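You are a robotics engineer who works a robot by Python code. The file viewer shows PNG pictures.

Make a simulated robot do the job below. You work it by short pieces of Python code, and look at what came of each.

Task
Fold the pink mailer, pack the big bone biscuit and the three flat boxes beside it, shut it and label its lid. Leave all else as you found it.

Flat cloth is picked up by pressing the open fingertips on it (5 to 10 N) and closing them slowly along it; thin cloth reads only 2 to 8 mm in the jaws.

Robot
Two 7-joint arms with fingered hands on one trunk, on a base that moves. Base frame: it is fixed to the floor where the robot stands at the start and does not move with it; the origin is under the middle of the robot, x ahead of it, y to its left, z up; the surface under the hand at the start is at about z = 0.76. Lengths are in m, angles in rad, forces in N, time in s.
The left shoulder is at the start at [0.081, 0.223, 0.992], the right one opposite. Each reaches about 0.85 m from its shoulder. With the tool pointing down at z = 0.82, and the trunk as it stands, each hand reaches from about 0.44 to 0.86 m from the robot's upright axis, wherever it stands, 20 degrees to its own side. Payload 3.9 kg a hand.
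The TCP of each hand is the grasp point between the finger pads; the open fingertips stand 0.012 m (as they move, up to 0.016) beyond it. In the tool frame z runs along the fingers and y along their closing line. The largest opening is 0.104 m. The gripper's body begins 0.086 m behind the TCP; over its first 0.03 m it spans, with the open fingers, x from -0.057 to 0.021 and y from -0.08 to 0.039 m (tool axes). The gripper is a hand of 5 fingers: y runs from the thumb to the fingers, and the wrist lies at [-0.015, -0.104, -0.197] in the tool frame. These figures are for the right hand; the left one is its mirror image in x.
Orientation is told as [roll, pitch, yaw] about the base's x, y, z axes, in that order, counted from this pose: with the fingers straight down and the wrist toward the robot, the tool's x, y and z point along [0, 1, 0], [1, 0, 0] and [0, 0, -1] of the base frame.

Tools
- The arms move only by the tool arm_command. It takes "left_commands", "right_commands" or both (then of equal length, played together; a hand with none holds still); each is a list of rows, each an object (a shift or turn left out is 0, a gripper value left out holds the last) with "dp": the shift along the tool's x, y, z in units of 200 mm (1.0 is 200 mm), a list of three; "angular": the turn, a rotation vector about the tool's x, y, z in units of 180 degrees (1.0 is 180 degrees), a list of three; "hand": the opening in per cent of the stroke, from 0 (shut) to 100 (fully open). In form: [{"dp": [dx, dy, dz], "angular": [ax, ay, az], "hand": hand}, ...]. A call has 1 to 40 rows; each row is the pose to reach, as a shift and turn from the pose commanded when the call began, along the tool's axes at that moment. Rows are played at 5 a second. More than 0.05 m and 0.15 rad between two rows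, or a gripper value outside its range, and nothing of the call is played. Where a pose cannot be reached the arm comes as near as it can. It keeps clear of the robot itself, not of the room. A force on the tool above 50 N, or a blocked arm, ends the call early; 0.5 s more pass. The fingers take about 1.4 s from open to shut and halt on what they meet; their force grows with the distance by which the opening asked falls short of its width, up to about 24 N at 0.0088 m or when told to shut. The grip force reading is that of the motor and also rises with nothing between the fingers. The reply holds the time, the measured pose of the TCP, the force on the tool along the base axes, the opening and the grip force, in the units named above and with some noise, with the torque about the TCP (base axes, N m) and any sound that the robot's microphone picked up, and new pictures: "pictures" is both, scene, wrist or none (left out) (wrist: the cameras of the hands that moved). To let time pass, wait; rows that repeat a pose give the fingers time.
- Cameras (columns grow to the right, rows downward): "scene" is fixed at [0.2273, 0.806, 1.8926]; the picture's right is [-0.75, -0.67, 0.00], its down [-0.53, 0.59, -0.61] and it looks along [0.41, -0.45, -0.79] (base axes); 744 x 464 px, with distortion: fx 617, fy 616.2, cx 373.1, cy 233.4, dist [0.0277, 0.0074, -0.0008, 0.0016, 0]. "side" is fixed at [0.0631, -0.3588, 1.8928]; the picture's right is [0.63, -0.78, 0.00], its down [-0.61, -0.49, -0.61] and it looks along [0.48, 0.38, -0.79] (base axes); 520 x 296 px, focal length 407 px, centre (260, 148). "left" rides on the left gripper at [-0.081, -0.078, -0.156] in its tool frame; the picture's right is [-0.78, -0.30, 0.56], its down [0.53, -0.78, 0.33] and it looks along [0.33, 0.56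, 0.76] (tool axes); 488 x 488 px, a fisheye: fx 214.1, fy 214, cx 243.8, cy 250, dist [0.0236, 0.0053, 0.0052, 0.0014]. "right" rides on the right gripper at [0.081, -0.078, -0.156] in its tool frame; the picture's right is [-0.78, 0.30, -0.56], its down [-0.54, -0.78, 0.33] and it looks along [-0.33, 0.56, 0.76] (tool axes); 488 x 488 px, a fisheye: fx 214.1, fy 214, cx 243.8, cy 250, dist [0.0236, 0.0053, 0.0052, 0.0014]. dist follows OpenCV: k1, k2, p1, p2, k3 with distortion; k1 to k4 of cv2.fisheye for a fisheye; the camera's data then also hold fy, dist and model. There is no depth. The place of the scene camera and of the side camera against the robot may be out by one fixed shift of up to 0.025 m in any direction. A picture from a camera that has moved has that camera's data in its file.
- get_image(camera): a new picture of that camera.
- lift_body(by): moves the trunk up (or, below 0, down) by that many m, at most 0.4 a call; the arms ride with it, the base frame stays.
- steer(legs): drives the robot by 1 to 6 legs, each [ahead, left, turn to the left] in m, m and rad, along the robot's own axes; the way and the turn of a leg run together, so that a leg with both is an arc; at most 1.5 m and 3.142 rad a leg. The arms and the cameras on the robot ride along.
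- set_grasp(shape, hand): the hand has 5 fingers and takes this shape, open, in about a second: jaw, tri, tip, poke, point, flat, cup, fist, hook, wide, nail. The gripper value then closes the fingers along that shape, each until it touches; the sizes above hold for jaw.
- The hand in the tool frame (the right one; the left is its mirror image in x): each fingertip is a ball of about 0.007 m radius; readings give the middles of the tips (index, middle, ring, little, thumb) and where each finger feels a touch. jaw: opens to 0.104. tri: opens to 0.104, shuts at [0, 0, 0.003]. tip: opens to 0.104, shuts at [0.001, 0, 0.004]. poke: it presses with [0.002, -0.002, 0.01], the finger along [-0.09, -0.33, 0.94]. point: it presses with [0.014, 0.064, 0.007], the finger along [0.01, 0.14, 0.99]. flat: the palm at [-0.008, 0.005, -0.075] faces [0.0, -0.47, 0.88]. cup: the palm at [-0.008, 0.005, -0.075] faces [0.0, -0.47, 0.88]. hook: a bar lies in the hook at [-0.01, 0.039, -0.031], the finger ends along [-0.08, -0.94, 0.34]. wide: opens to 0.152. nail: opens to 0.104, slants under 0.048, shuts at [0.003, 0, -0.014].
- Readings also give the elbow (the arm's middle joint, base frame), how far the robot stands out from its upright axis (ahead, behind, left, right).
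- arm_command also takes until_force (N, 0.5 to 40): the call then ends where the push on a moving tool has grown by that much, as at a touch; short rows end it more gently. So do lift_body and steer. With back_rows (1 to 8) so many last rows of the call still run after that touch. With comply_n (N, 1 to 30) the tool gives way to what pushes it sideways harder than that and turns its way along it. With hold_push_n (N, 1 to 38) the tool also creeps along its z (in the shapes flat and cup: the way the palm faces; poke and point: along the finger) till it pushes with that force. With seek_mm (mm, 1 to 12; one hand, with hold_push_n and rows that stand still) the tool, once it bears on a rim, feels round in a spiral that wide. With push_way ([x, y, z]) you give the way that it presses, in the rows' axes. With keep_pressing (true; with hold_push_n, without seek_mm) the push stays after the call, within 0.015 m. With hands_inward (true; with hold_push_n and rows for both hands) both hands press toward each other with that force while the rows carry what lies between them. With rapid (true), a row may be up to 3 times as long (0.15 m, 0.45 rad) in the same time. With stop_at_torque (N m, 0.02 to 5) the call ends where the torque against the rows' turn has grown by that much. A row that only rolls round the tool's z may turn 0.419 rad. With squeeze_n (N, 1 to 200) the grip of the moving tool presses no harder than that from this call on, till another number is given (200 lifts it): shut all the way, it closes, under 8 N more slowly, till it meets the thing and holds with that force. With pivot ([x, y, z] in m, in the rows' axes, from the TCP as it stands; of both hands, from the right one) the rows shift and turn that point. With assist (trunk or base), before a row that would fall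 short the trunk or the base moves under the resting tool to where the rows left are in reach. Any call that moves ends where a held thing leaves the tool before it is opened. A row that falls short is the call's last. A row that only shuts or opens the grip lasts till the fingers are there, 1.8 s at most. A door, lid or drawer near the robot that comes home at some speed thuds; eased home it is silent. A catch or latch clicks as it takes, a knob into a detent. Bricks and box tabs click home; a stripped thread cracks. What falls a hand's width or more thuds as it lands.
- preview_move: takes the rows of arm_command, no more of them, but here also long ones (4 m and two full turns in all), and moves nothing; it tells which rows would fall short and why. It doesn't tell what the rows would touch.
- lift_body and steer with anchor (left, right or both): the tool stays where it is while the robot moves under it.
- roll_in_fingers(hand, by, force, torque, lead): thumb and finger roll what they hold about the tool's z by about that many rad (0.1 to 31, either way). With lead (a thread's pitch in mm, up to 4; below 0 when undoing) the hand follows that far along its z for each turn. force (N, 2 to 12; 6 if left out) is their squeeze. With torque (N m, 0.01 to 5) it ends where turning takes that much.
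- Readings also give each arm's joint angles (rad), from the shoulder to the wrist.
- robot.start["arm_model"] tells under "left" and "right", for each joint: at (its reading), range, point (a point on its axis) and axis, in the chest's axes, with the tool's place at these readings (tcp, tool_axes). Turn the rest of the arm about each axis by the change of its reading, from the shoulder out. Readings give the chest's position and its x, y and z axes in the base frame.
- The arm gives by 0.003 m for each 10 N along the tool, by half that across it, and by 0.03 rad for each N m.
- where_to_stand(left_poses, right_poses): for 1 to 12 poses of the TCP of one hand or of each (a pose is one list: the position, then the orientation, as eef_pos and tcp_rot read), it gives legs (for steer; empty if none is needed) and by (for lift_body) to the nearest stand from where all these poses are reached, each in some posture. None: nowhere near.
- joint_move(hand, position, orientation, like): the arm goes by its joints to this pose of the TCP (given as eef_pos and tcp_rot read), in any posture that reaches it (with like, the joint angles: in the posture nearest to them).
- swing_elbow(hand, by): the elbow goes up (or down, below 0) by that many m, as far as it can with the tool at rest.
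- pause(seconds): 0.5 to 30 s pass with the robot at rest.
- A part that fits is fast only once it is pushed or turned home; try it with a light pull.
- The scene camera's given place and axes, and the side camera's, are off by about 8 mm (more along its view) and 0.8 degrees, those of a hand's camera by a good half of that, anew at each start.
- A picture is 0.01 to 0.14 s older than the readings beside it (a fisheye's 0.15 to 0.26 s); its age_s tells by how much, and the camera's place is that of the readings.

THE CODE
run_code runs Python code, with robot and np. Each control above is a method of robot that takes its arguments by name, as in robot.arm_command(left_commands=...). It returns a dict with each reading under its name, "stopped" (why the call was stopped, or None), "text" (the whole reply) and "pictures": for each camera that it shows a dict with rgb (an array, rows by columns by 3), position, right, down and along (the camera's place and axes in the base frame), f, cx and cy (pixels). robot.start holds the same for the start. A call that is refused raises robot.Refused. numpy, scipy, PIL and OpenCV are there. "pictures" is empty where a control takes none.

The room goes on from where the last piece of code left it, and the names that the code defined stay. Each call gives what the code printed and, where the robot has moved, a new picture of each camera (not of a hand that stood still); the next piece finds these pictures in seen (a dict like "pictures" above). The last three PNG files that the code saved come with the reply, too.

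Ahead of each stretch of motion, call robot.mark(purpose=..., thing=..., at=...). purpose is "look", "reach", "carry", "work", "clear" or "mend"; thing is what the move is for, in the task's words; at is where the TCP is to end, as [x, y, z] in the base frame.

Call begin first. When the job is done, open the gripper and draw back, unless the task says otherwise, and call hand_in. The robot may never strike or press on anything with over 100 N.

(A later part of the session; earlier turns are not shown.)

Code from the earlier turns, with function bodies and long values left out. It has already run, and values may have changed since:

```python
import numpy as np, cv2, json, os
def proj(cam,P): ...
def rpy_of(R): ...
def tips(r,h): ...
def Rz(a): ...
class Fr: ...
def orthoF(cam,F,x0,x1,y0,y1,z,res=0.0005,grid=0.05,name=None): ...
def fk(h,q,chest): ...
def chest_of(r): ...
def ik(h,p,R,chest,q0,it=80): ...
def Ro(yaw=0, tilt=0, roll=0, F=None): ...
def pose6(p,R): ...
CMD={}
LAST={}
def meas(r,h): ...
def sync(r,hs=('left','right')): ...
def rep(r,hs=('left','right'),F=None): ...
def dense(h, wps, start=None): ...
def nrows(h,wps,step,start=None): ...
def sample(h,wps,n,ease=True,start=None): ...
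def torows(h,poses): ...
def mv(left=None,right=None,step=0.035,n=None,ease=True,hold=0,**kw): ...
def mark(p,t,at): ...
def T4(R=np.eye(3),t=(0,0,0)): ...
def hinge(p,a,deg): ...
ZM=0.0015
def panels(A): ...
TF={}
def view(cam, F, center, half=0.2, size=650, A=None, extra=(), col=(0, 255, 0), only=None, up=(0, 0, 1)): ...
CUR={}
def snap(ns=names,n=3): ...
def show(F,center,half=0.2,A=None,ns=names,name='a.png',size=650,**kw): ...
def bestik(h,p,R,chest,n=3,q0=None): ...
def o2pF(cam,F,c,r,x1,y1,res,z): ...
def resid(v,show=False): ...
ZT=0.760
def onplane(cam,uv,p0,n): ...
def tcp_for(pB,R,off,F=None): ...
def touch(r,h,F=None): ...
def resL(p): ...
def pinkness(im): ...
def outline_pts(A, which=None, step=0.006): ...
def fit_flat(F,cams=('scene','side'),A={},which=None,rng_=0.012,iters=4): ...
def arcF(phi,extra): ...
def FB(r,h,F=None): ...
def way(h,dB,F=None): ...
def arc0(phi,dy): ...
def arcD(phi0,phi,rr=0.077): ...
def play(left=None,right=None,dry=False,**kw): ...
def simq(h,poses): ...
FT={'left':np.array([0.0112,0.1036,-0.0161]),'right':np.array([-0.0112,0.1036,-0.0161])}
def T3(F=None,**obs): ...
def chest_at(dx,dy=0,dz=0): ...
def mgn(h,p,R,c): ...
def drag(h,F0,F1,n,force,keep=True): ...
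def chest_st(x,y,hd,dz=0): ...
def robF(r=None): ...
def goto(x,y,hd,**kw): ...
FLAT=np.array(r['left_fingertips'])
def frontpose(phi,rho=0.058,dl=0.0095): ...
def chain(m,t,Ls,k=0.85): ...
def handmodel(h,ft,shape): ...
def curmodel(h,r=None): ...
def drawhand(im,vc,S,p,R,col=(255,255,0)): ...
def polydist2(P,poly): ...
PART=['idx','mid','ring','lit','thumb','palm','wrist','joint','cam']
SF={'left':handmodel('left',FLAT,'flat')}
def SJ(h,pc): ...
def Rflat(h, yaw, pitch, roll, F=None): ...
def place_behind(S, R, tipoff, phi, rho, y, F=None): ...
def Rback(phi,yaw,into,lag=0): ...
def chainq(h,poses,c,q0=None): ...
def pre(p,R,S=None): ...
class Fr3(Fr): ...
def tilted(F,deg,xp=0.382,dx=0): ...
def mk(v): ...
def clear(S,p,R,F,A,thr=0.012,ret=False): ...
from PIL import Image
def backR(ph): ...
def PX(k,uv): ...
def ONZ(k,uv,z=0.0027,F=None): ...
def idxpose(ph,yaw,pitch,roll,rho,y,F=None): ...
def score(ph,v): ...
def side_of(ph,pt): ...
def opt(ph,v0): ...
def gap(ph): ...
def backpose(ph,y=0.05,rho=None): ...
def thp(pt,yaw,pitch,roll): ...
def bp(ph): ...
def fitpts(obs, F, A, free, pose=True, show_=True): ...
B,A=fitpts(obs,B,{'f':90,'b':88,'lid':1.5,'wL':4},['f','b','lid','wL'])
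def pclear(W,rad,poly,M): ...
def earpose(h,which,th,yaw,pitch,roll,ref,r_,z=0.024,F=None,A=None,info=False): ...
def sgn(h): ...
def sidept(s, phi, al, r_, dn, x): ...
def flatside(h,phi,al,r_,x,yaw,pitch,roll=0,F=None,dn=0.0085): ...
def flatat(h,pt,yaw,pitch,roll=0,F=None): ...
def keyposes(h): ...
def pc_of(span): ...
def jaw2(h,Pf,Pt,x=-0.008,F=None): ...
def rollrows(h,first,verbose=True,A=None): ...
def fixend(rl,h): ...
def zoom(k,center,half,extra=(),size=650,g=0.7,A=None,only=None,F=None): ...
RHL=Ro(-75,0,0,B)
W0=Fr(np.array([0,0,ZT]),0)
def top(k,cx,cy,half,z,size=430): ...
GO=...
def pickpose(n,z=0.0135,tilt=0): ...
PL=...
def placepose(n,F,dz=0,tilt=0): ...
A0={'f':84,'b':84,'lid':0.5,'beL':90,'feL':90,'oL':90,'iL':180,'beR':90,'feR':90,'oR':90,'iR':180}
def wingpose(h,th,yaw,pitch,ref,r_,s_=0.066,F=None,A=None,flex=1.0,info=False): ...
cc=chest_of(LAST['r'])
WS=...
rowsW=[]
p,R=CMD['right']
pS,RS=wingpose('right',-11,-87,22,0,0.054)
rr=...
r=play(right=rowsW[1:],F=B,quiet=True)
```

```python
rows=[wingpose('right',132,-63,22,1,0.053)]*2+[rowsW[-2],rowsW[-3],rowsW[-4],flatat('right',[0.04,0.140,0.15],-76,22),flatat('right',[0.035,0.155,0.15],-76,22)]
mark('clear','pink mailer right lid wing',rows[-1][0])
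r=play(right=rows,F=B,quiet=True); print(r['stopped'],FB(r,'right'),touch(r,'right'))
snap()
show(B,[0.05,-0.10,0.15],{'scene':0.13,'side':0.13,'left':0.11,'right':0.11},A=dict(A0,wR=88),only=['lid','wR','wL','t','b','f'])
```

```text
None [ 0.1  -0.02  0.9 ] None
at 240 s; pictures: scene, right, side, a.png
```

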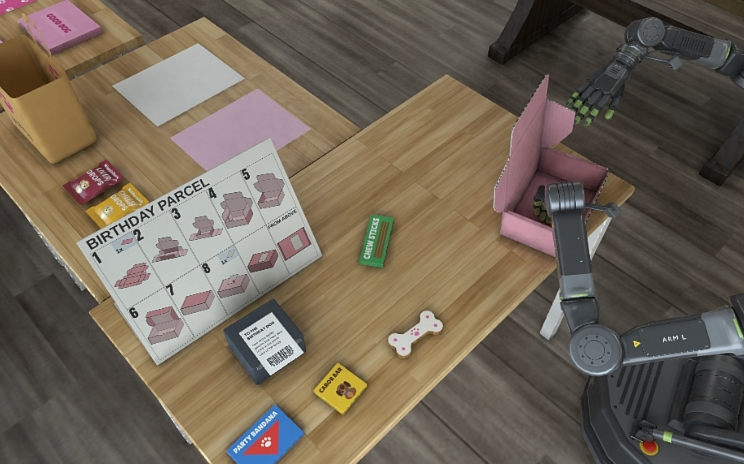

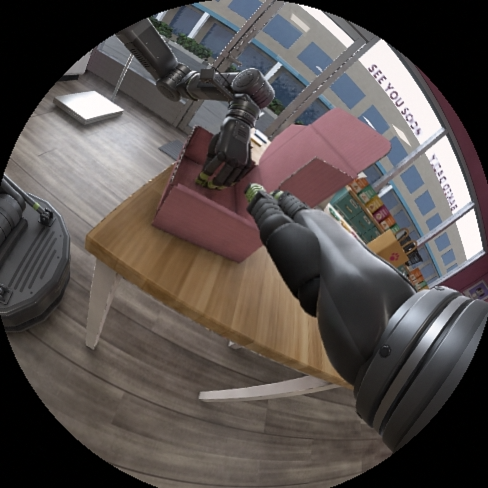

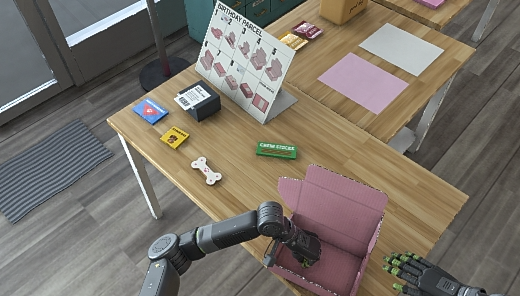

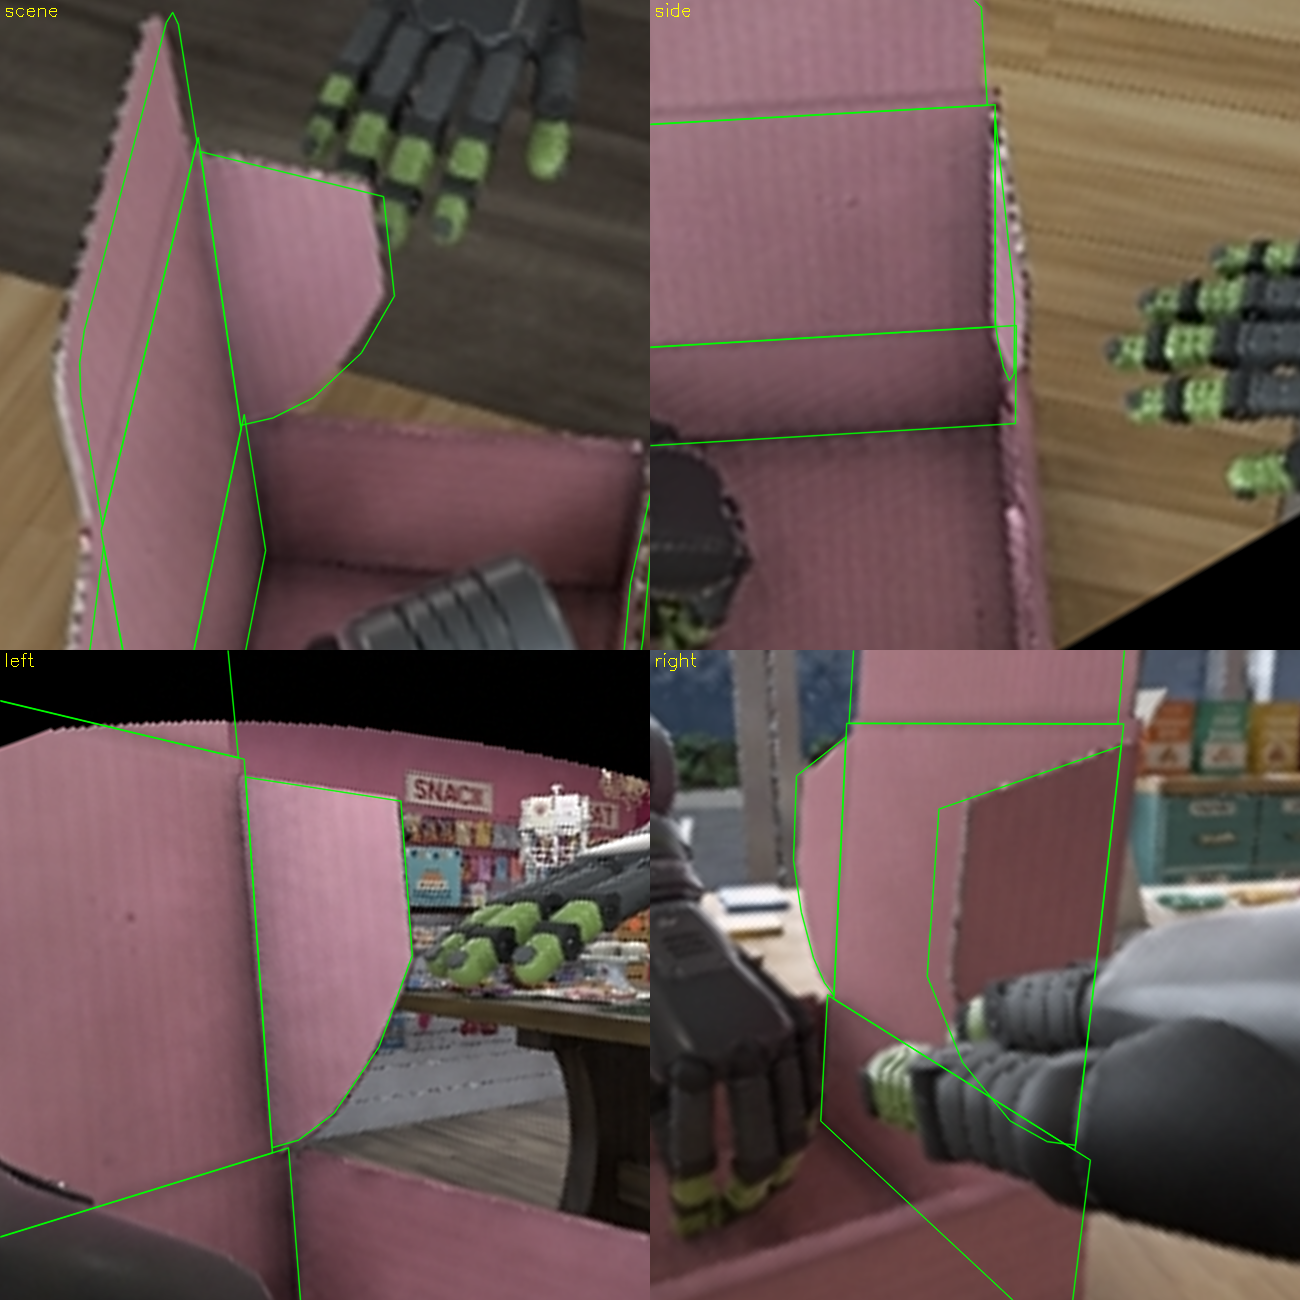

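```python
obs=[('scene','wR',(.279,-.181),(371,187)),('left','wR',(.279,-.181),(403,800)),('right','wR',(.279,-.181),(966,804)),('side','wR',(.279,-.181),(1021,240)),
('scene','wR',(.228,-.181),(384,291)),('left','wR',(.228,-.181),(411,957)),('right','wR',(.228,-.181),(951,975)),
('right','wR',(.303,-.111),(1130,742)),('left','wR',(.303,-.111),(243,776)),('side','lid',(.31,-.111),(996,92)),('right','wL',(.279,.181),(799,775)),('scene','t',(.382,-.088),(148,20))]
_,A1=fitpts(obs,B,dict(A0,wR=86),['lid','wR'],pose=False)
_,A1=fitpts(obs,B,dict(A0,wR=86),['lid','wR'],pose=True)
```

```text
o [ 0.5256 -0.1877  0.76  ] yaw 11.45 {'lid': np.float64(-1.3), 'wR': np.float64(84.3)} res [[1.0, -1.0], [-2.0, -0.0], [-2.0, -0.0], [2.0, 18.0], [2.0, -3.0], [1.0, -3.0], [-3.0, -1.0], [0.0, 2.0], [-2.0, 1.0], [-1.0, 1.0], [2.0, 1.0], [-0.0, 1.0]]
o [ 0.5283 -0.1892  0.76  ] yaw 12.1 {'lid': np.float64(-0.2), 'wR': np.float64(85.5)} res [[-0.0, -0.0], [-2.0, 1.0], [-1.0, 1.0], [2.0, 17.0], [-0.0, -2.0], [-1.0, -2.0], [-1.0, -0.0], [1.0, 1.0], [-2.0, 1.0], [-0.0, 0.0], [0.0, 0.0], [1.0, 0.0]]
at 240 s; pictures: none, as the robot has not moved
```

```python
A0=dict(A0,wR=85,lid=-1)
B=Fr(np.array([0.5262,-0.1882,ZT]),np.radians(11.6))
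Ls=[pickpose(n) for n in GO]+[placepose(n,B) for n in GO]+[placepose('carob',B,0.10)]+[wingpose('left',t,y,22,ref,0.054) for t,y,ref in ((-10,-87,0),(128,-64,1))]
Rs=[(B.w([-0.045,-0.12,0.06]),Ro(90,15,0,B))]
print('pick band carob chew bone | place band carob chew bone, carob high | wing')
for x,y,hd in [(0.02,0.0,10),(0.04,-0.03,10),(0.04,-0.06,10),(0.06,-0.10,5),(0.06,-0.14,5),(0.04,-0.18,5),(0.04,-0.18,-5),(0.06,-0.16,-10),(0.02,-0.14,-10),(0.04,-0.10,-15),(0.08,-0.06,-15),(0.04,-0.22,5)]:
    c_=chest_st(x,y,np.radians(hd)); print((x,y,hd),'L',' '.join(mgn('left',*q,c_) for q in Ls),'| R',' '.join(mgn('right',*q,c_) for q in Rs))
```

```text
pick band carob chew bone | place band carob chew bone, carob high | wing
(0.02, 0.0, 10) L 0.25/0.96 0.85/0.91 X3 0.64/0.90 0.27/0.93 X244 X123 X122 X237 0.76/0.90 0.49/0.91 | R 0.36/0.94
(0.04, -0.03, 10) L X5 0.87/0.91 0.37/0.95 0.59/0.90 0.37/0.92 X155 X36 X36 X148 0.75/0.89 0.38/0.90 | R 0.47/0.94
(0.04, -0.06, 10) L X34 0.88/0.92 0.44/0.95 0.63/0.91 0.45/0.91 X76 0.05/1.02 0.05/1.04 X72 0.72/0.89 0.35/0.90 | R 0.50/0.93
(0.06, -0.1, 5) L X50 0.95/0.93 0.60/0.93 0.56/0.93 0.69/0.90 0.13/1.03 0.26/1.06 0.26/1.07 0.14/1.12 0.70/0.89 0.19/0.90 | R 0.53/0.90
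(0.06, -0.14, 5) L X87 0.93/0.93 0.63/0.93 0.65/0.94 0.66/0.89 0.25/1.04 0.37/1.06 0.38/1.08 0.26/1.13 0.65/0.89 0.19/0.90 | R 0.58/0.89
(0.04, -0.18, 5) L X136 0.86/0.93 0.72/0.93 0.82/0.94 0.69/0.89 0.37/1.03 0.47/1.05 0.48/1.07 0.38/1.12 0.59/0.90 0.28/0.90 | R 0.61/0.88
(0.04, -0.18, -5) L X149 0.96/0.96 0.65/0.92 0.73/1.02 0.52/0.89 0.43/1.05 0.43/1.07 0.44/1.08 0.45/1.13 0.62/0.91 0.15/0.95 | R 0.57/0.88
(0.06, -0.16, -10) L X96 0.84/1.02 0.59/0.93 0.59/1.07 0.39/0.89 0.42/1.07 0.41/1.08 0.41/1.10 0.43/1.15 0.74/0.92 0.02/1.00 | R 0.55/0.88
(0.02, -0.14, -10) L X110 0.95/1.00 0.62/0.93 0.65/1.04 0.56/0.89 0.43/1.05 0.43/1.06 0.43/1.08 0.44/1.13 0.68/0.91 0.14/0.95 | R 0.49/0.90
(0.04, -0.1, -15) L X41 0.71/1.04 0.55/0.93 0.47/1.08 0.46/0.89 0.41/1.06 0.41/1.08 0.42/1.09 0.42/1.14 0.70/0.93 0.00/0.96 | R 0.45/0.90
(0.08, -0.06, -15) L 0.58/0.99 0.56/1.06 0.47/0.94 0.26/1.09 0.39/0.89 0.38/1.07 0.41/1.10 0.42/1.11 0.40/1.15 0.49/0.95 X85 | R 0.43/0.90
(0.04, -0.22, 5) L X166 0.53/0.94 0.76/0.93 0.94/0.94 0.66/0.89 0.46/1.04 0.47/1.05 0.48/1.07 0.49/1.12 0.53/0.91 0.31/0.91 | R 0.64/0.87
at 240 s; pictures: none, as the robot has not moved
```

```python
def P6(q): return [float(x) for x in q[0]]+[float(x) for x in rpy_of(q[1])]
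print(P6(Ls[0]))
ps=[P6(q) for q in Ls[:9]]+[P6(pickpose('band',0.12)),P6(placepose('band',B,0.10)),P6(placepose('bone',B,0.08))]
r=robot.where_to_stand(left_poses=ps); print(r['text'])
for x,y,hd in [(0.08,-0.06,-15),(0.07,-0.04,-15),(0.06,-0.02,-15),(0.05,-0.02,-20),(0.03,0.0,-20),(0.06,-0.04,-10),(0.06,-0.04,-20),(0.04,0.0,-25)]:
    c_=chest_st(x,y,np.radians(hd)); print((x,y,hd),'L',' '.join(mgn('left',*q,c_) for q in Ls[:9]+[pickpose('band',0.10)]))
```

```text
[0.6288743454806999, 0.6455013158991509, 0.7735, 0.0, 0.0, -0.020943951023931952]
legs: [[0.225, 0.225, 0.0], [0.0, 0.0, -0.262]]
by: 0.0
(0.08, -0.06, -15) L 0.58/0.99 0.56/1.06 0.47/0.94 0.26/1.09 0.39/0.89 0.38/1.07 0.41/1.10 0.42/1.11 0.40/1.15 0.53/1.00
(0.07, -0.04, -15) L 0.70/1.00 0.58/1.07 0.47/0.95 0.24/1.08 0.47/0.89 0.34/1.06 0.41/1.09 0.42/1.10 0.35/1.14 0.68/1.00
(0.06, -0.02, -15) L 0.74/1.00 0.60/1.07 0.46/0.95 0.24/1.07 0.54/0.89 0.30/1.05 0.41/1.08 0.41/1.10 0.30/1.13 0.80/1.01
(0.05, -0.02, -20) L 0.75/0.99 0.51/1.07 0.46/0.94 0.24/1.09 0.50/0.89 0.39/1.06 0.40/1.08 0.41/1.10 0.40/1.14 0.72/1.01
(0.03, 0.0, -20) L 0.76/1.00 0.56/1.08 0.47/0.94 0.27/1.08 0.61/0.89 0.38/1.04 0.40/1.07 0.41/1.09 0.37/1.12 0.78/1.01
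(0.06, -0.04, -10) L 0.66/0.97 0.73/1.05 0.49/0.94 0.31/1.04 0.58/0.89 0.25/1.05 0.37/1.08 0.37/1.09 0.26/1.13 0.62/0.98
(0.06, -0.04, -20) L 0.63/0.99 0.50/1.07 0.47/0.94 0.25/1.10 0.42/0.89 0.40/1.07 0.40/1.09 0.41/1.11 0.40/1.14 0.59/1.01
(0.04, 0.0, -25) L 0.71/0.98 0.42/1.08 0.45/0.95 0.21/1.10 0.49/0.89 0.39/1.06 0.39/1.08 0.39/1.10 0.39/1.13 0.72/1.01
at 240 s; pictures: scene, side
```

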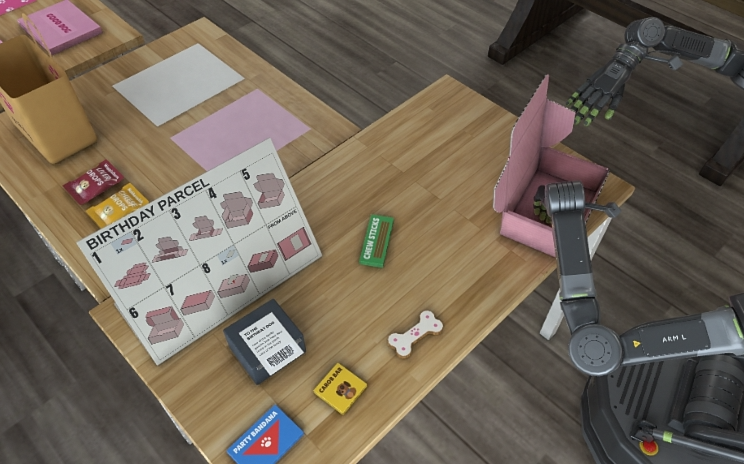

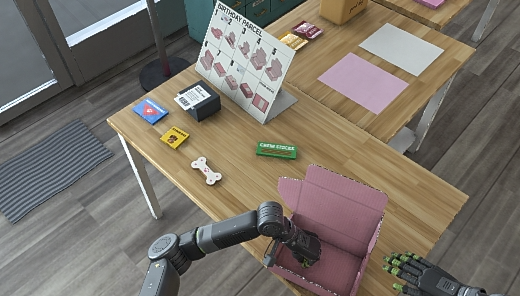

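```python
r=LAST['r']; pm,Rm=meas(r,'left'); CMD['left']=(pm-np.array([0,0,0.012]),RHL)
Fo=robF(); Fn=Fr(np.array([0.05,-0.02,0]),np.radians(-20))
pL=Fo.w([0.37,0.52,0.90]); RL=Ro(5,0,0,Fo)
ll=sample('left',[(B.w([-0.017,0.04,0.105]),RHL,0),(B.w([-0.05,0.15,0.135]),Ro(-55,0,0,B),100),(pL,RL,100)],21)
pr,Rr=CMD['right']; pR=Fo.w([0.47,-0.37,0.90]); RR=Ro(70,10,0,Fo)
rr=sample('right',[(pR,RR)],8); rr=rr+[rr[-1]]*(len(ll)-len(rr))
for a in ll[:10]: print(B.l(a[0]).round(3),a[2],clear(SJ('left',30 if a[2] else 0),a[0],a[1],B,A0,0.02))
for u in (0,0.25,0.5,0.75,1):
    Fu=Fr(Fo.o+(Fn.o-Fo.o)*u,Fo.yaw+(Fn.yaw-Fo.yaw)*u)
    print(u,Fu.w(Fo.l(pL)).round(3),Fu.w(Fo.l(pR)).round(3),clear(SF['right'],Fu.w(Fo.l(pR)),Fu.R@Fo.R.T@RR,B,A0,0.15))
play(left=ll,right=rr,dry=True);
```

```text
[-0.017  0.037  0.026] 0 base:mid+12 table:mid+15
[-0.017  0.037  0.063] 0 
[-0.017  0.039  0.092] 0 
[-0.017  0.041  0.108] 100 
[-0.023  0.06   0.119] 100 
[-0.033  0.094  0.128] 100 
[-0.044  0.131  0.134] 100 
[-0.054  0.161  0.135] 100 
[-0.063  0.19   0.136] 100 
[-0.072  0.219  0.137] 100 
0 [0.255 0.289 0.9  ] [ 0.53  -0.563  0.9  ] 
0.25 [0.346 0.317 0.9  ] [ 0.502 -0.565  0.9  ] 
0.5 [0.431 0.334 0.9  ] [ 0.464 -0.561  0.9  ] 
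0.75 [0.507 0.342 0.9  ] [ 0.418 -0.549  0.9  ] 
1 [0.576 0.342 0.9  ] [ 0.365 -0.528  0.9  ] 
PREVIEW 21 rows: every row is in reach
left fingertips at the last pose, as now bent (base frame): [[0.258, 0.287, 0.896], [0.254, 0.305, 0.896], [0.252, 0.32, 0.899], [0.25, 0.336, 0.911], [0.255, 0.295, 0.899]]
right fingertips at the last pose, as now bent (base frame): [[0.531, -0.471, 0.941], [0.555, -0.463, 0.938], [0.576, -0.475, 0.94], [0.594, -0.502, 0.948], [0.497, -0.508, 0.956]]
at 240 s; pictures: scene, side
```

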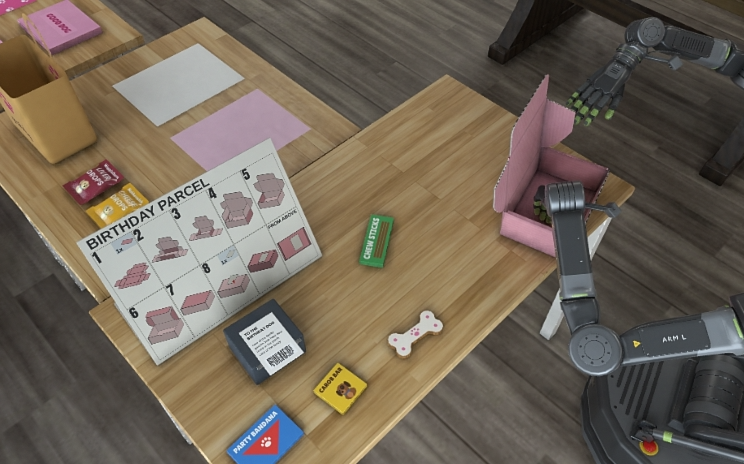

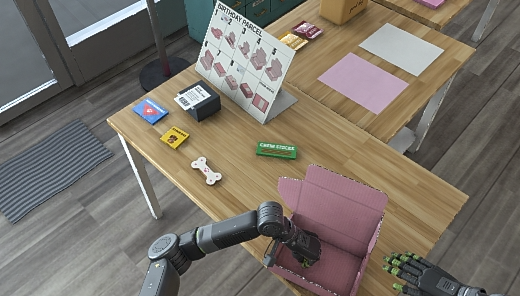

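```python
mark('reach','party bandana box',Fn.w(Fo.l(pL)))
r=play(left=ll,right=rr)
r=goto(0.05,-0.02,np.radians(-20)); rep(r)
snap()
show(B,[0.03,0.0,0.08],{'scene':0.22,'side':0.22,'left':0.22,'right':0.22},A=A0,only=['base','lid','wR','wL','t','b','f','oL','oR'])
```

```text
t 245.4 stopped: None
  left w [0.2556 0.2945 0.8999]  rpy [-0.2  0.  16. ] F [0.2, 0.1, 0.1] M [0.01, 0.0, 0.0] gap 0.0986 gf 0.2 q [1.117, 2.135, -0.857, 2.0, 1.885, -0.862, 0.079]
  right w [ 0.5299 -0.5608  0.8992]  rpy [ -0.1 -10.2  81.2] F [-0.3, 0.1, 0.4] M [-0.01, 0.04, -0.01] gap 0.0958 gf 0.1 q [1.527, 1.422, -0.979, 1.651, 2.229, -1.396, -0.956]
   left joints allow a turn about the tool's z of : [1.571, -3.316]
   right joints allow a turn about the tool's z of : [3.84, -2.094]
steer None [0.0545, -0.0178, -0.342] (0.05, -0.02, np.float64(-0.3490658503988659))
t 247.8 stopped: None
  left w [0.5797 0.3505 0.8982]  rpy [ -0.2   0.2 -15.4] F [-0.5, -0.2, -0.3] M [-0.02, 0.01, -0.01] gap 0.0986 gf 0.0 q [1.117, 2.136, -0.859, 2.002, 1.885, -0.862, 0.08]
  right w [ 0.3665 -0.5228  0.9004]  rpy [ -0.2 -10.1  49.9] F [-0.5, 0.0, 0.2] M [-0.01, 0.0, -0.01] gap 0.0958 gf 0.1 q [1.527, 1.422, -0.979, 1.649, 2.229, -1.398, -0.958]
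at 248 s; pictures: scene, right, left, side, a.png
```

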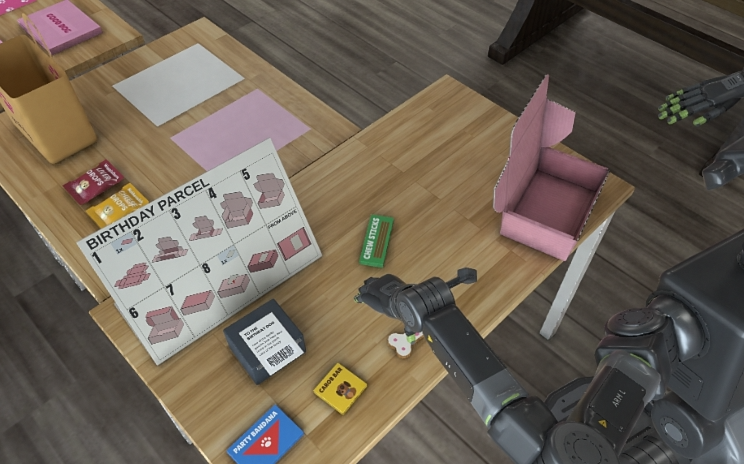

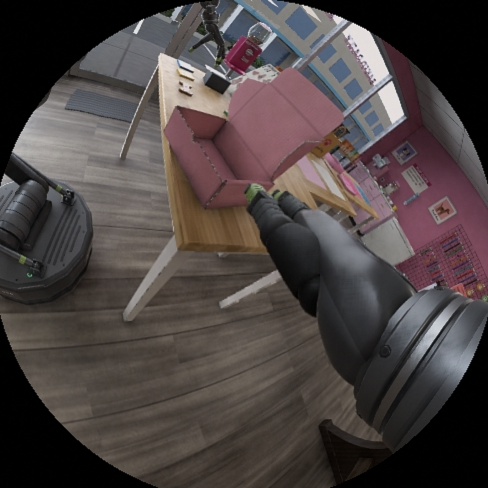

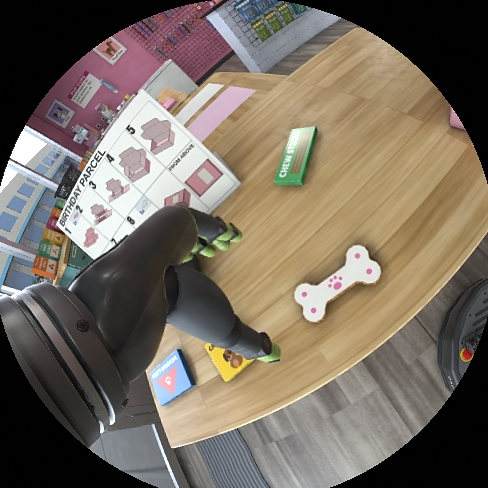

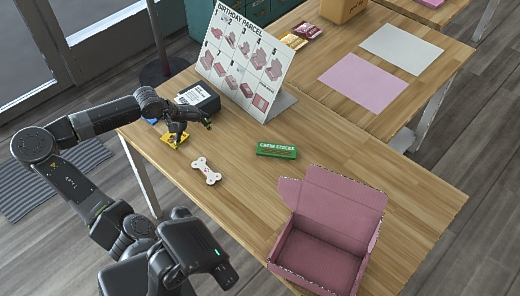

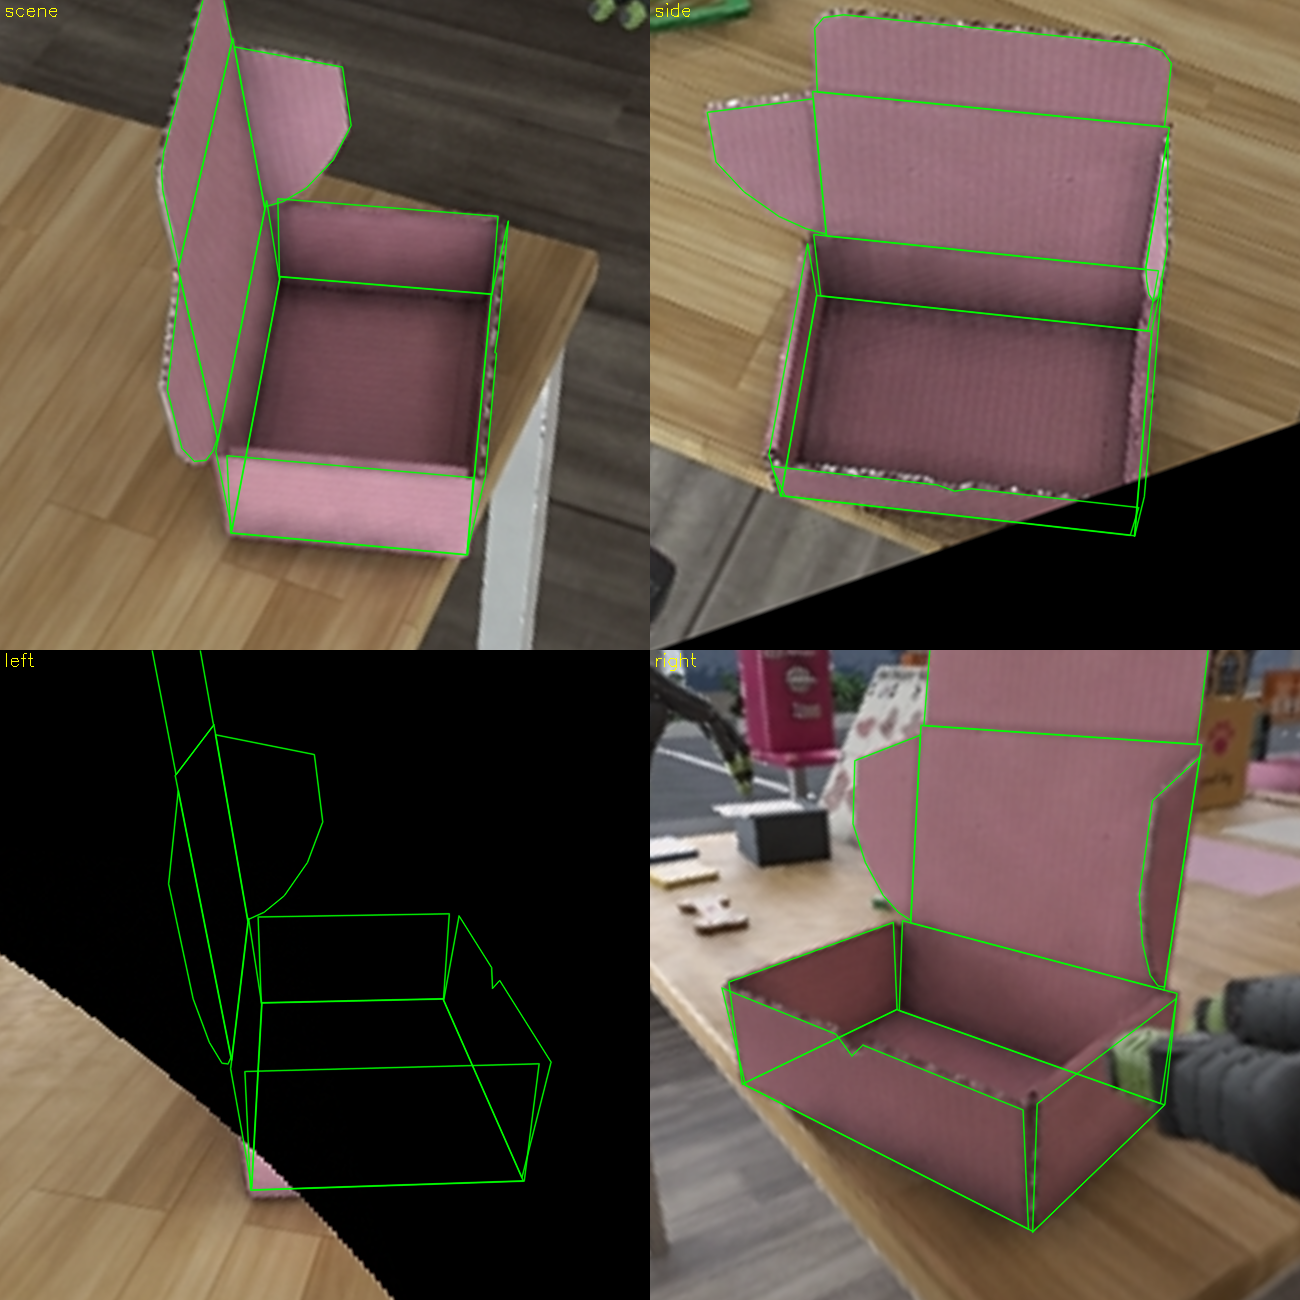

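```python
def rect(n,z=None):
    (x,y),yw,(a,b,h)=GO[n]; F=Fr(np.array([x,y,ZT]),np.radians(yw)); return F.w(np.array([[a/2,b/2,h],[a/2,-b/2,h],[-a/2,-b/2,h],[-a/2,b/2,h]]))
def goodsview(k,n,half=0.09,size=400):
    (x,y),yw,(a,b,h)=GO[n]; im,vc=view(CUR[k],W0,[x,y,h],half,size); cv2.polylines(im,[np.round(proj(vc,rect(n))*16).astype(np.int32)],True,(255,0,255),1,cv2.LINE_AA,4); return im
Image.fromarray(np.hstack([goodsview('left',n) for n in GO])).save('a.png')
for n in GO:
    print(n); play(left=[pickpose(n,0.10),pickpose(n),pickpose(n,0.13),placepose(n,B,0.12),placepose(n,B)],dry=True)
```

```text
band
PREVIEW 5 rows: every row is in reach
left fingertips at the last pose, as now bent (base frame): [[0.525, -0.211, 0.774], [0.542, -0.208, 0.773], [0.559, -0.206, 0.777], [0.573, -0.2, 0.796], [0.507, -0.095, 0.775]]
carob
PREVIEW 5 rows: every row is in reach
left fingertips at the last pose, as now bent (base frame): [[0.6, -0.236, 0.774], [0.597, -0.219, 0.773], [0.595, -0.203, 0.777], [0.589, -0.188, 0.796], [0.484, -0.254, 0.775]]
chew
PREVIEW 5 rows: every row is in reach
left fingertips at the last pose, as now bent (base frame): [[0.59, -0.192, 0.788], [0.588, -0.175, 0.787], [0.586, -0.158, 0.791], [0.58, -0.144, 0.81], [0.475, -0.21, 0.789]]
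bone
PREVIEW 5 rows: every row is in reach
left fingertips at the last pose, as now bent (base frame): [[0.59, -0.192, 0.805], [0.588, -0.175, 0.804], [0.585, -0.158, 0.808], [0.579, -0.144, 0.827], [0.475, -0.21, 0.806]]
at 248 s; pictures: scene, side, a.png
```

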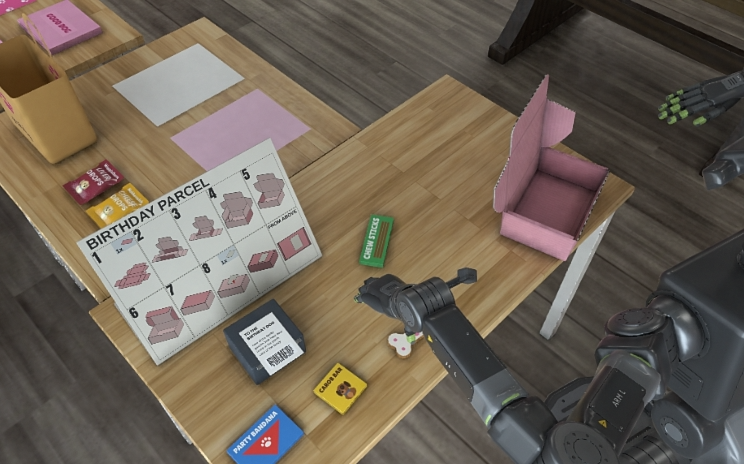

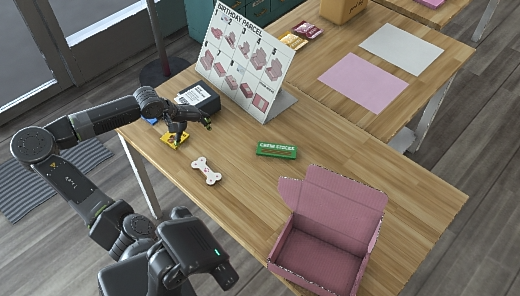

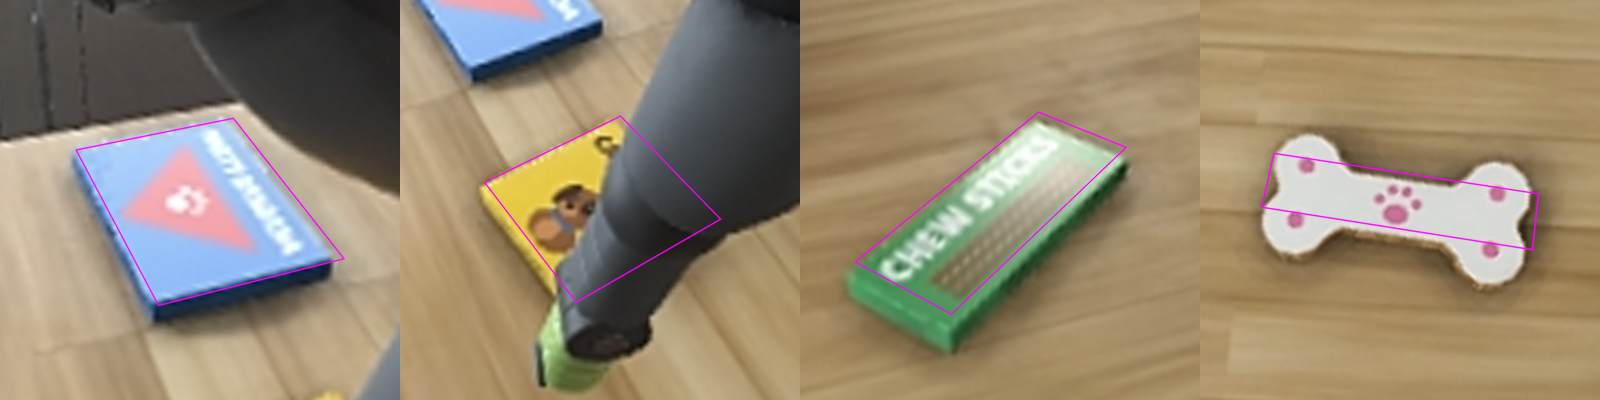

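```python
for n in GO: GO[n]=((GO[n][0][0]-0.002,GO[n][0][1]),GO[n][1],GO[n][2])
pk=pickpose('band',0.013)
mark('reach','party bandana box',pk[0])
r=mv(left=[(np.array([0.60,0.56,0.895]),Ro(-6,0,0),100),(pk[0]+[-0.004,-0.006,0.085],pk[1],100),(pk[0]+[0,0,0.035],pk[1],100),(pk[0],pk[1],100)],n=15)
print(tips(r,'left').round(4))
snap(('left','scene','side'))
Image.fromarray(np.hstack([goodsview(k,'band',0.1,500) for k in ('left','scene','side')])).save('a.png')
```

```text
t 252.0 stopped: None
  left w [0.6268 0.6447 0.7733]  rpy [ 0.1  0.  -1.4] F [0.2, 0.5, 0.0] M [0.0, 0.01, 0.02] gap 0.0986 gf 0.0 q [1.295, 1.758, -1.367, 0.857, 2.293, -0.89, -0.787]
  right w [ 0.3667 -0.5225  0.9005]  rpy [ -0.1 -10.1  49.9] F [0.1, 0.9, -0.1] M [0.0, -0.03, -0.01] gap 0.0958 gf 0.1 q [1.527, 1.422, -0.979, 1.649, 2.229, -1.398, -0.958]
   left joints allow a turn about the tool's z of : [0.349, -1.745]
[[0.6849 0.6373 0.7702]
 [0.6859 0.6539 0.7695]
 [0.6872 0.6722 0.774 ]
 [0.6843 0.6856 0.7922]
 [0.5679 0.6456 0.7713]]
at 252 s; pictures: scene, left, side, a.png
```

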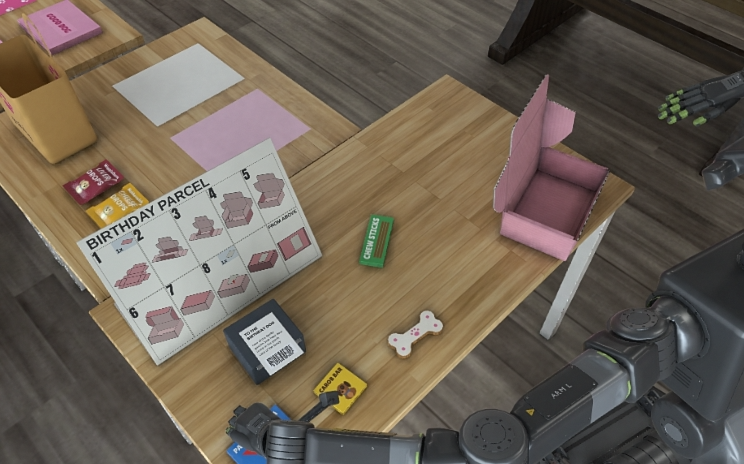

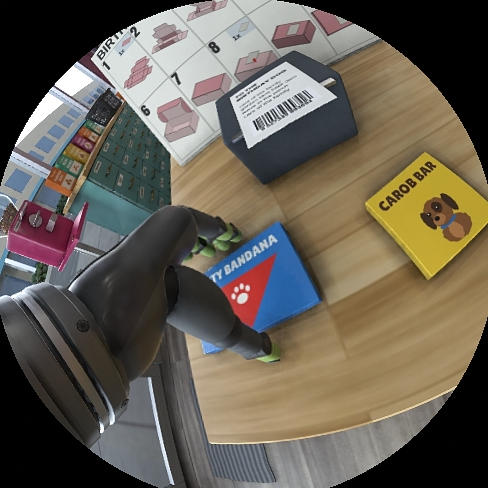

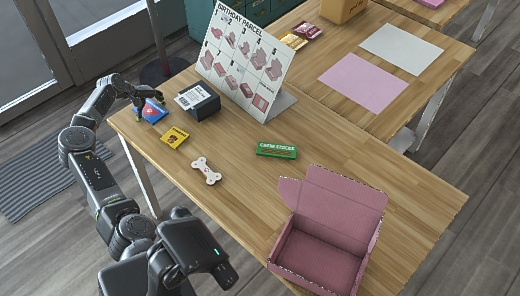

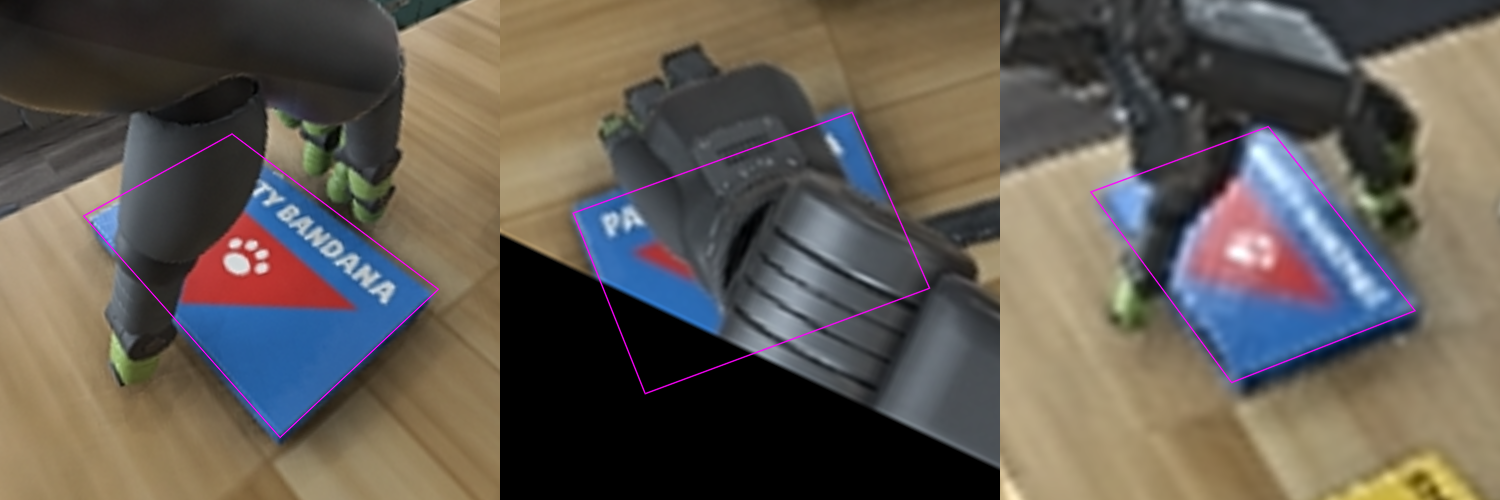

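```python
snap(('left',),8); LBL=[dict(CUR['left'])]
r=play(left=[(pk[0],pk[1],0)],squeeze_n=12); print(touch(r,'left',W0),r['left_fingertips'])
im,vc=view(LBL[0],W0,[0.74,0.52,0.06],0.11,800); Image.fromarray(im).save('a.png')
```

```text
t 253.4 stopped: None
  left w [0.6273 0.6443 0.7748]  rpy [ 0.1  0.  -1.4] F [-0.2, 1.0, 0.0] M [-0.01, -0.06, -0.01] gap 0.0817 gf 11.4 q [1.295, 1.758, -1.365, 0.857, 2.293, -0.892, -0.787]
  right w [ 0.3666 -0.5226  0.9006]  rpy [ -0.1 -10.1  49.9] F [0.4, -0.2, -0.3] M [-0.03, -0.02, -0.01] gap 0.0958 gf 0.0 q [1.527, 1.422, -0.979, 1.649, 2.229, -1.398, -0.958]
   left_mean force : [0.05, -0.16, 0.11]
   left_touch : [None, [0.0105, 0.0419, 0.0041], [0.0271, 0.0418, 0.002], None, [-0.0001, -0.0373, 0.0026]]
   right_mean force : [-0.06, 0.05, -0.22]
   left joints allow a turn about the tool's z of : [0.349, -1.745]
[None, [0.6694, 0.6538, 0.0107], [0.6697, 0.6704, 0.0129], None, [0.59, 0.6451, 0.0122]] [[-0.0059, 0.0507, 0.0045], [0.0115, 0.0479, 0.0046], [0.0277, 0.0471, -0.0002], [0.0429, 0.0475, -0.0153], [-0.0009, -0.0427, 0.0031]]
at 253 s; pictures: scene, left, side, a.png
```

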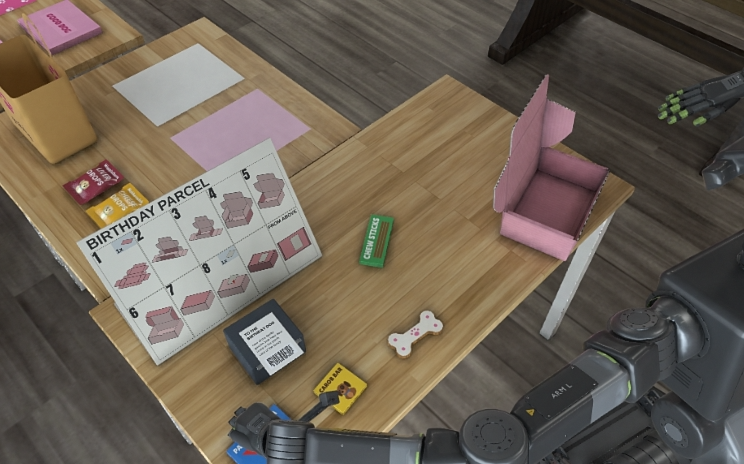

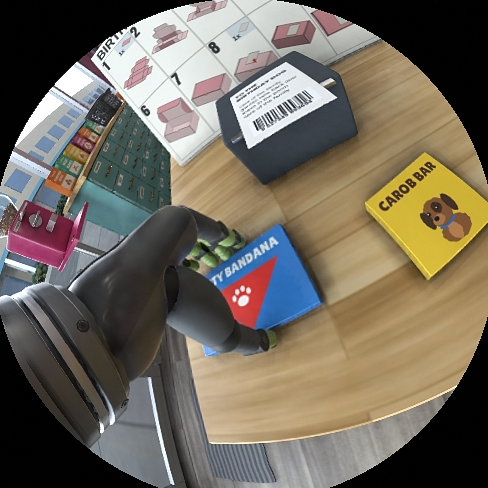

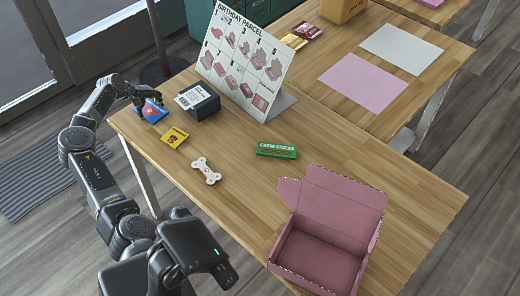

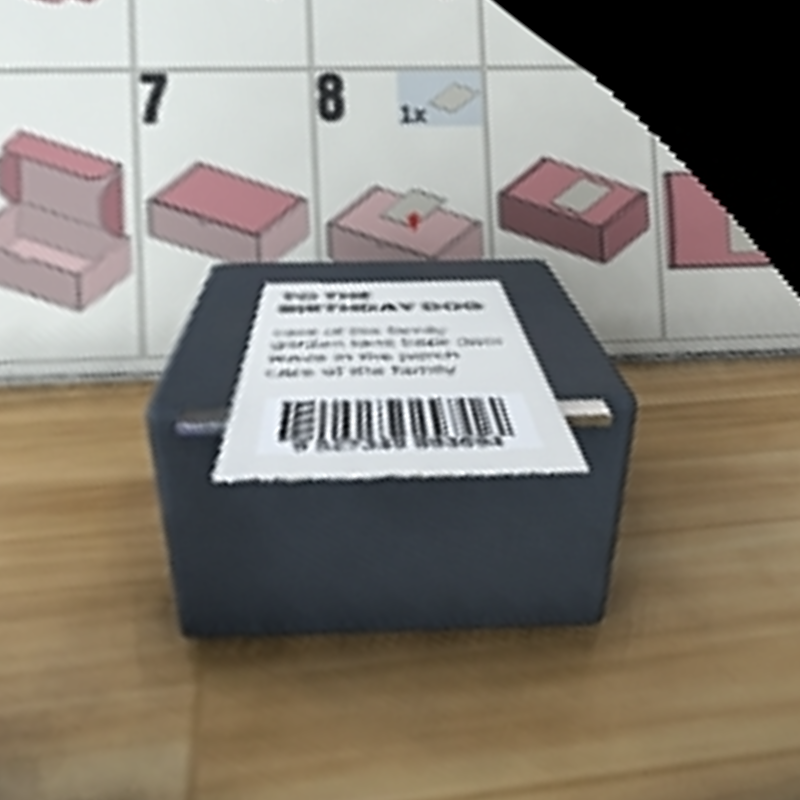

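```python
def inhand(n,r):
    p,R=meas(r,'left'); (x,y),yw,_=GO[n]; t=[q for q in r['left_touch']]; fy=np.mean([q[1] for q in t[:3] if q is not None]); 
    o=R.T@(np.array([x,y,ZT])-p); o[1]=(fy+t[4][1])/2; return o
off=inhand('band',r); print(off)
def placeat(n,off,dz=0,F=None):
    F=F or B; (x,y),yw,z=PL[n]; R=Ro(yw,0,0,F); return F.w([x,y,z+0.0028+dz])-R@off,R
sync(r,('left',)); p,R=CMD['left']; hv=placeat('band',off,0.10)
mark('carry','party bandana box',placeat('band',off)[0])
wps=[(p+[-0.004,0,0.06],R),(np.array([0.595,0.60,0.885]),Ro(-6,0,0)),(np.array([0.52,0.30,0.90]),Ro(-35,0,0)),(B.w([-0.03,0.20,0.135]),Ro(-75,0,0,B)),(B.w([-0.008,0.07,0.128]),Ro(-88,0,0,B)),hv]
r=mv(left=wps,step=0.045,hold=2,F=B); print(touch(r,'left'),r.get('left_mean force'))
snap()
def itemrect(n,p,R,off):
    a,b,h=GO[n][2]; return np.array([p+R@(off+[sx*b/2,sy*a/2,-h]) for sx,sy in ((1,1),(1,-1),(-1,-1),(-1,1))])
show(B,[0.0,0.02,0.08],{'scene':0.18,'side':0.18,'left':0.15,'right':0.18},A=A0,only=['base','lid','wR','wL','b','f','oL','oR'],extra=itemrect('band',*meas(r,'left'),off))
```

```text
[0.0072 0.0023 0.0148]
t 259.9 stopped: None
  left w [ 0.5201 -0.1492  0.8805] ('B', array([0.0019, 0.0394, 0.1205])) rpy [  0.   -0.2 -78.2] F [0.2, 0.0, -0.8] M [0.03, 0.02, -0.03] gap 0.0776 gf 12.3 q [-0.703, 2.529, 1.089, 1.972, 1.848, -0.668, 0.25]
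  right w [ 0.3679 -0.5233  0.8998] ('B', array([-0.2224, -0.2964,  0.1398])) rpy [ -0.1 -10.2  49.9] F [0.1, 0.4, -0.5] M [-0.04, -0.01, 0.01] gap 0.0958 gf 0.0 q [1.527, 1.424, -0.977, 1.653, 2.229, -1.396, -0.956]
   left_mean force : [0.13, 0.0, -0.55]
   left_touch : [[-0.0062, 0.0414, 0.0023], [0.0105, 0.0414, 0.0036], [0.027, 0.0407, 0.0027], None, [0.0001, -0.0381, 0.0033]]
   right_mean force : [0.15, 0.01, 0.21]
   left joints allow a turn about the tool's z of : [0.698, -0.524]
[[-0.0042, -0.002, 0.1184], [0.0125, -0.0019, 0.1171], [0.029, -0.0012, 0.118], None, [0.0018, 0.0775, 0.117]] [0.13, 0.0, -0.55]
at 260 s; pictures: scene, left, side, a.png
```

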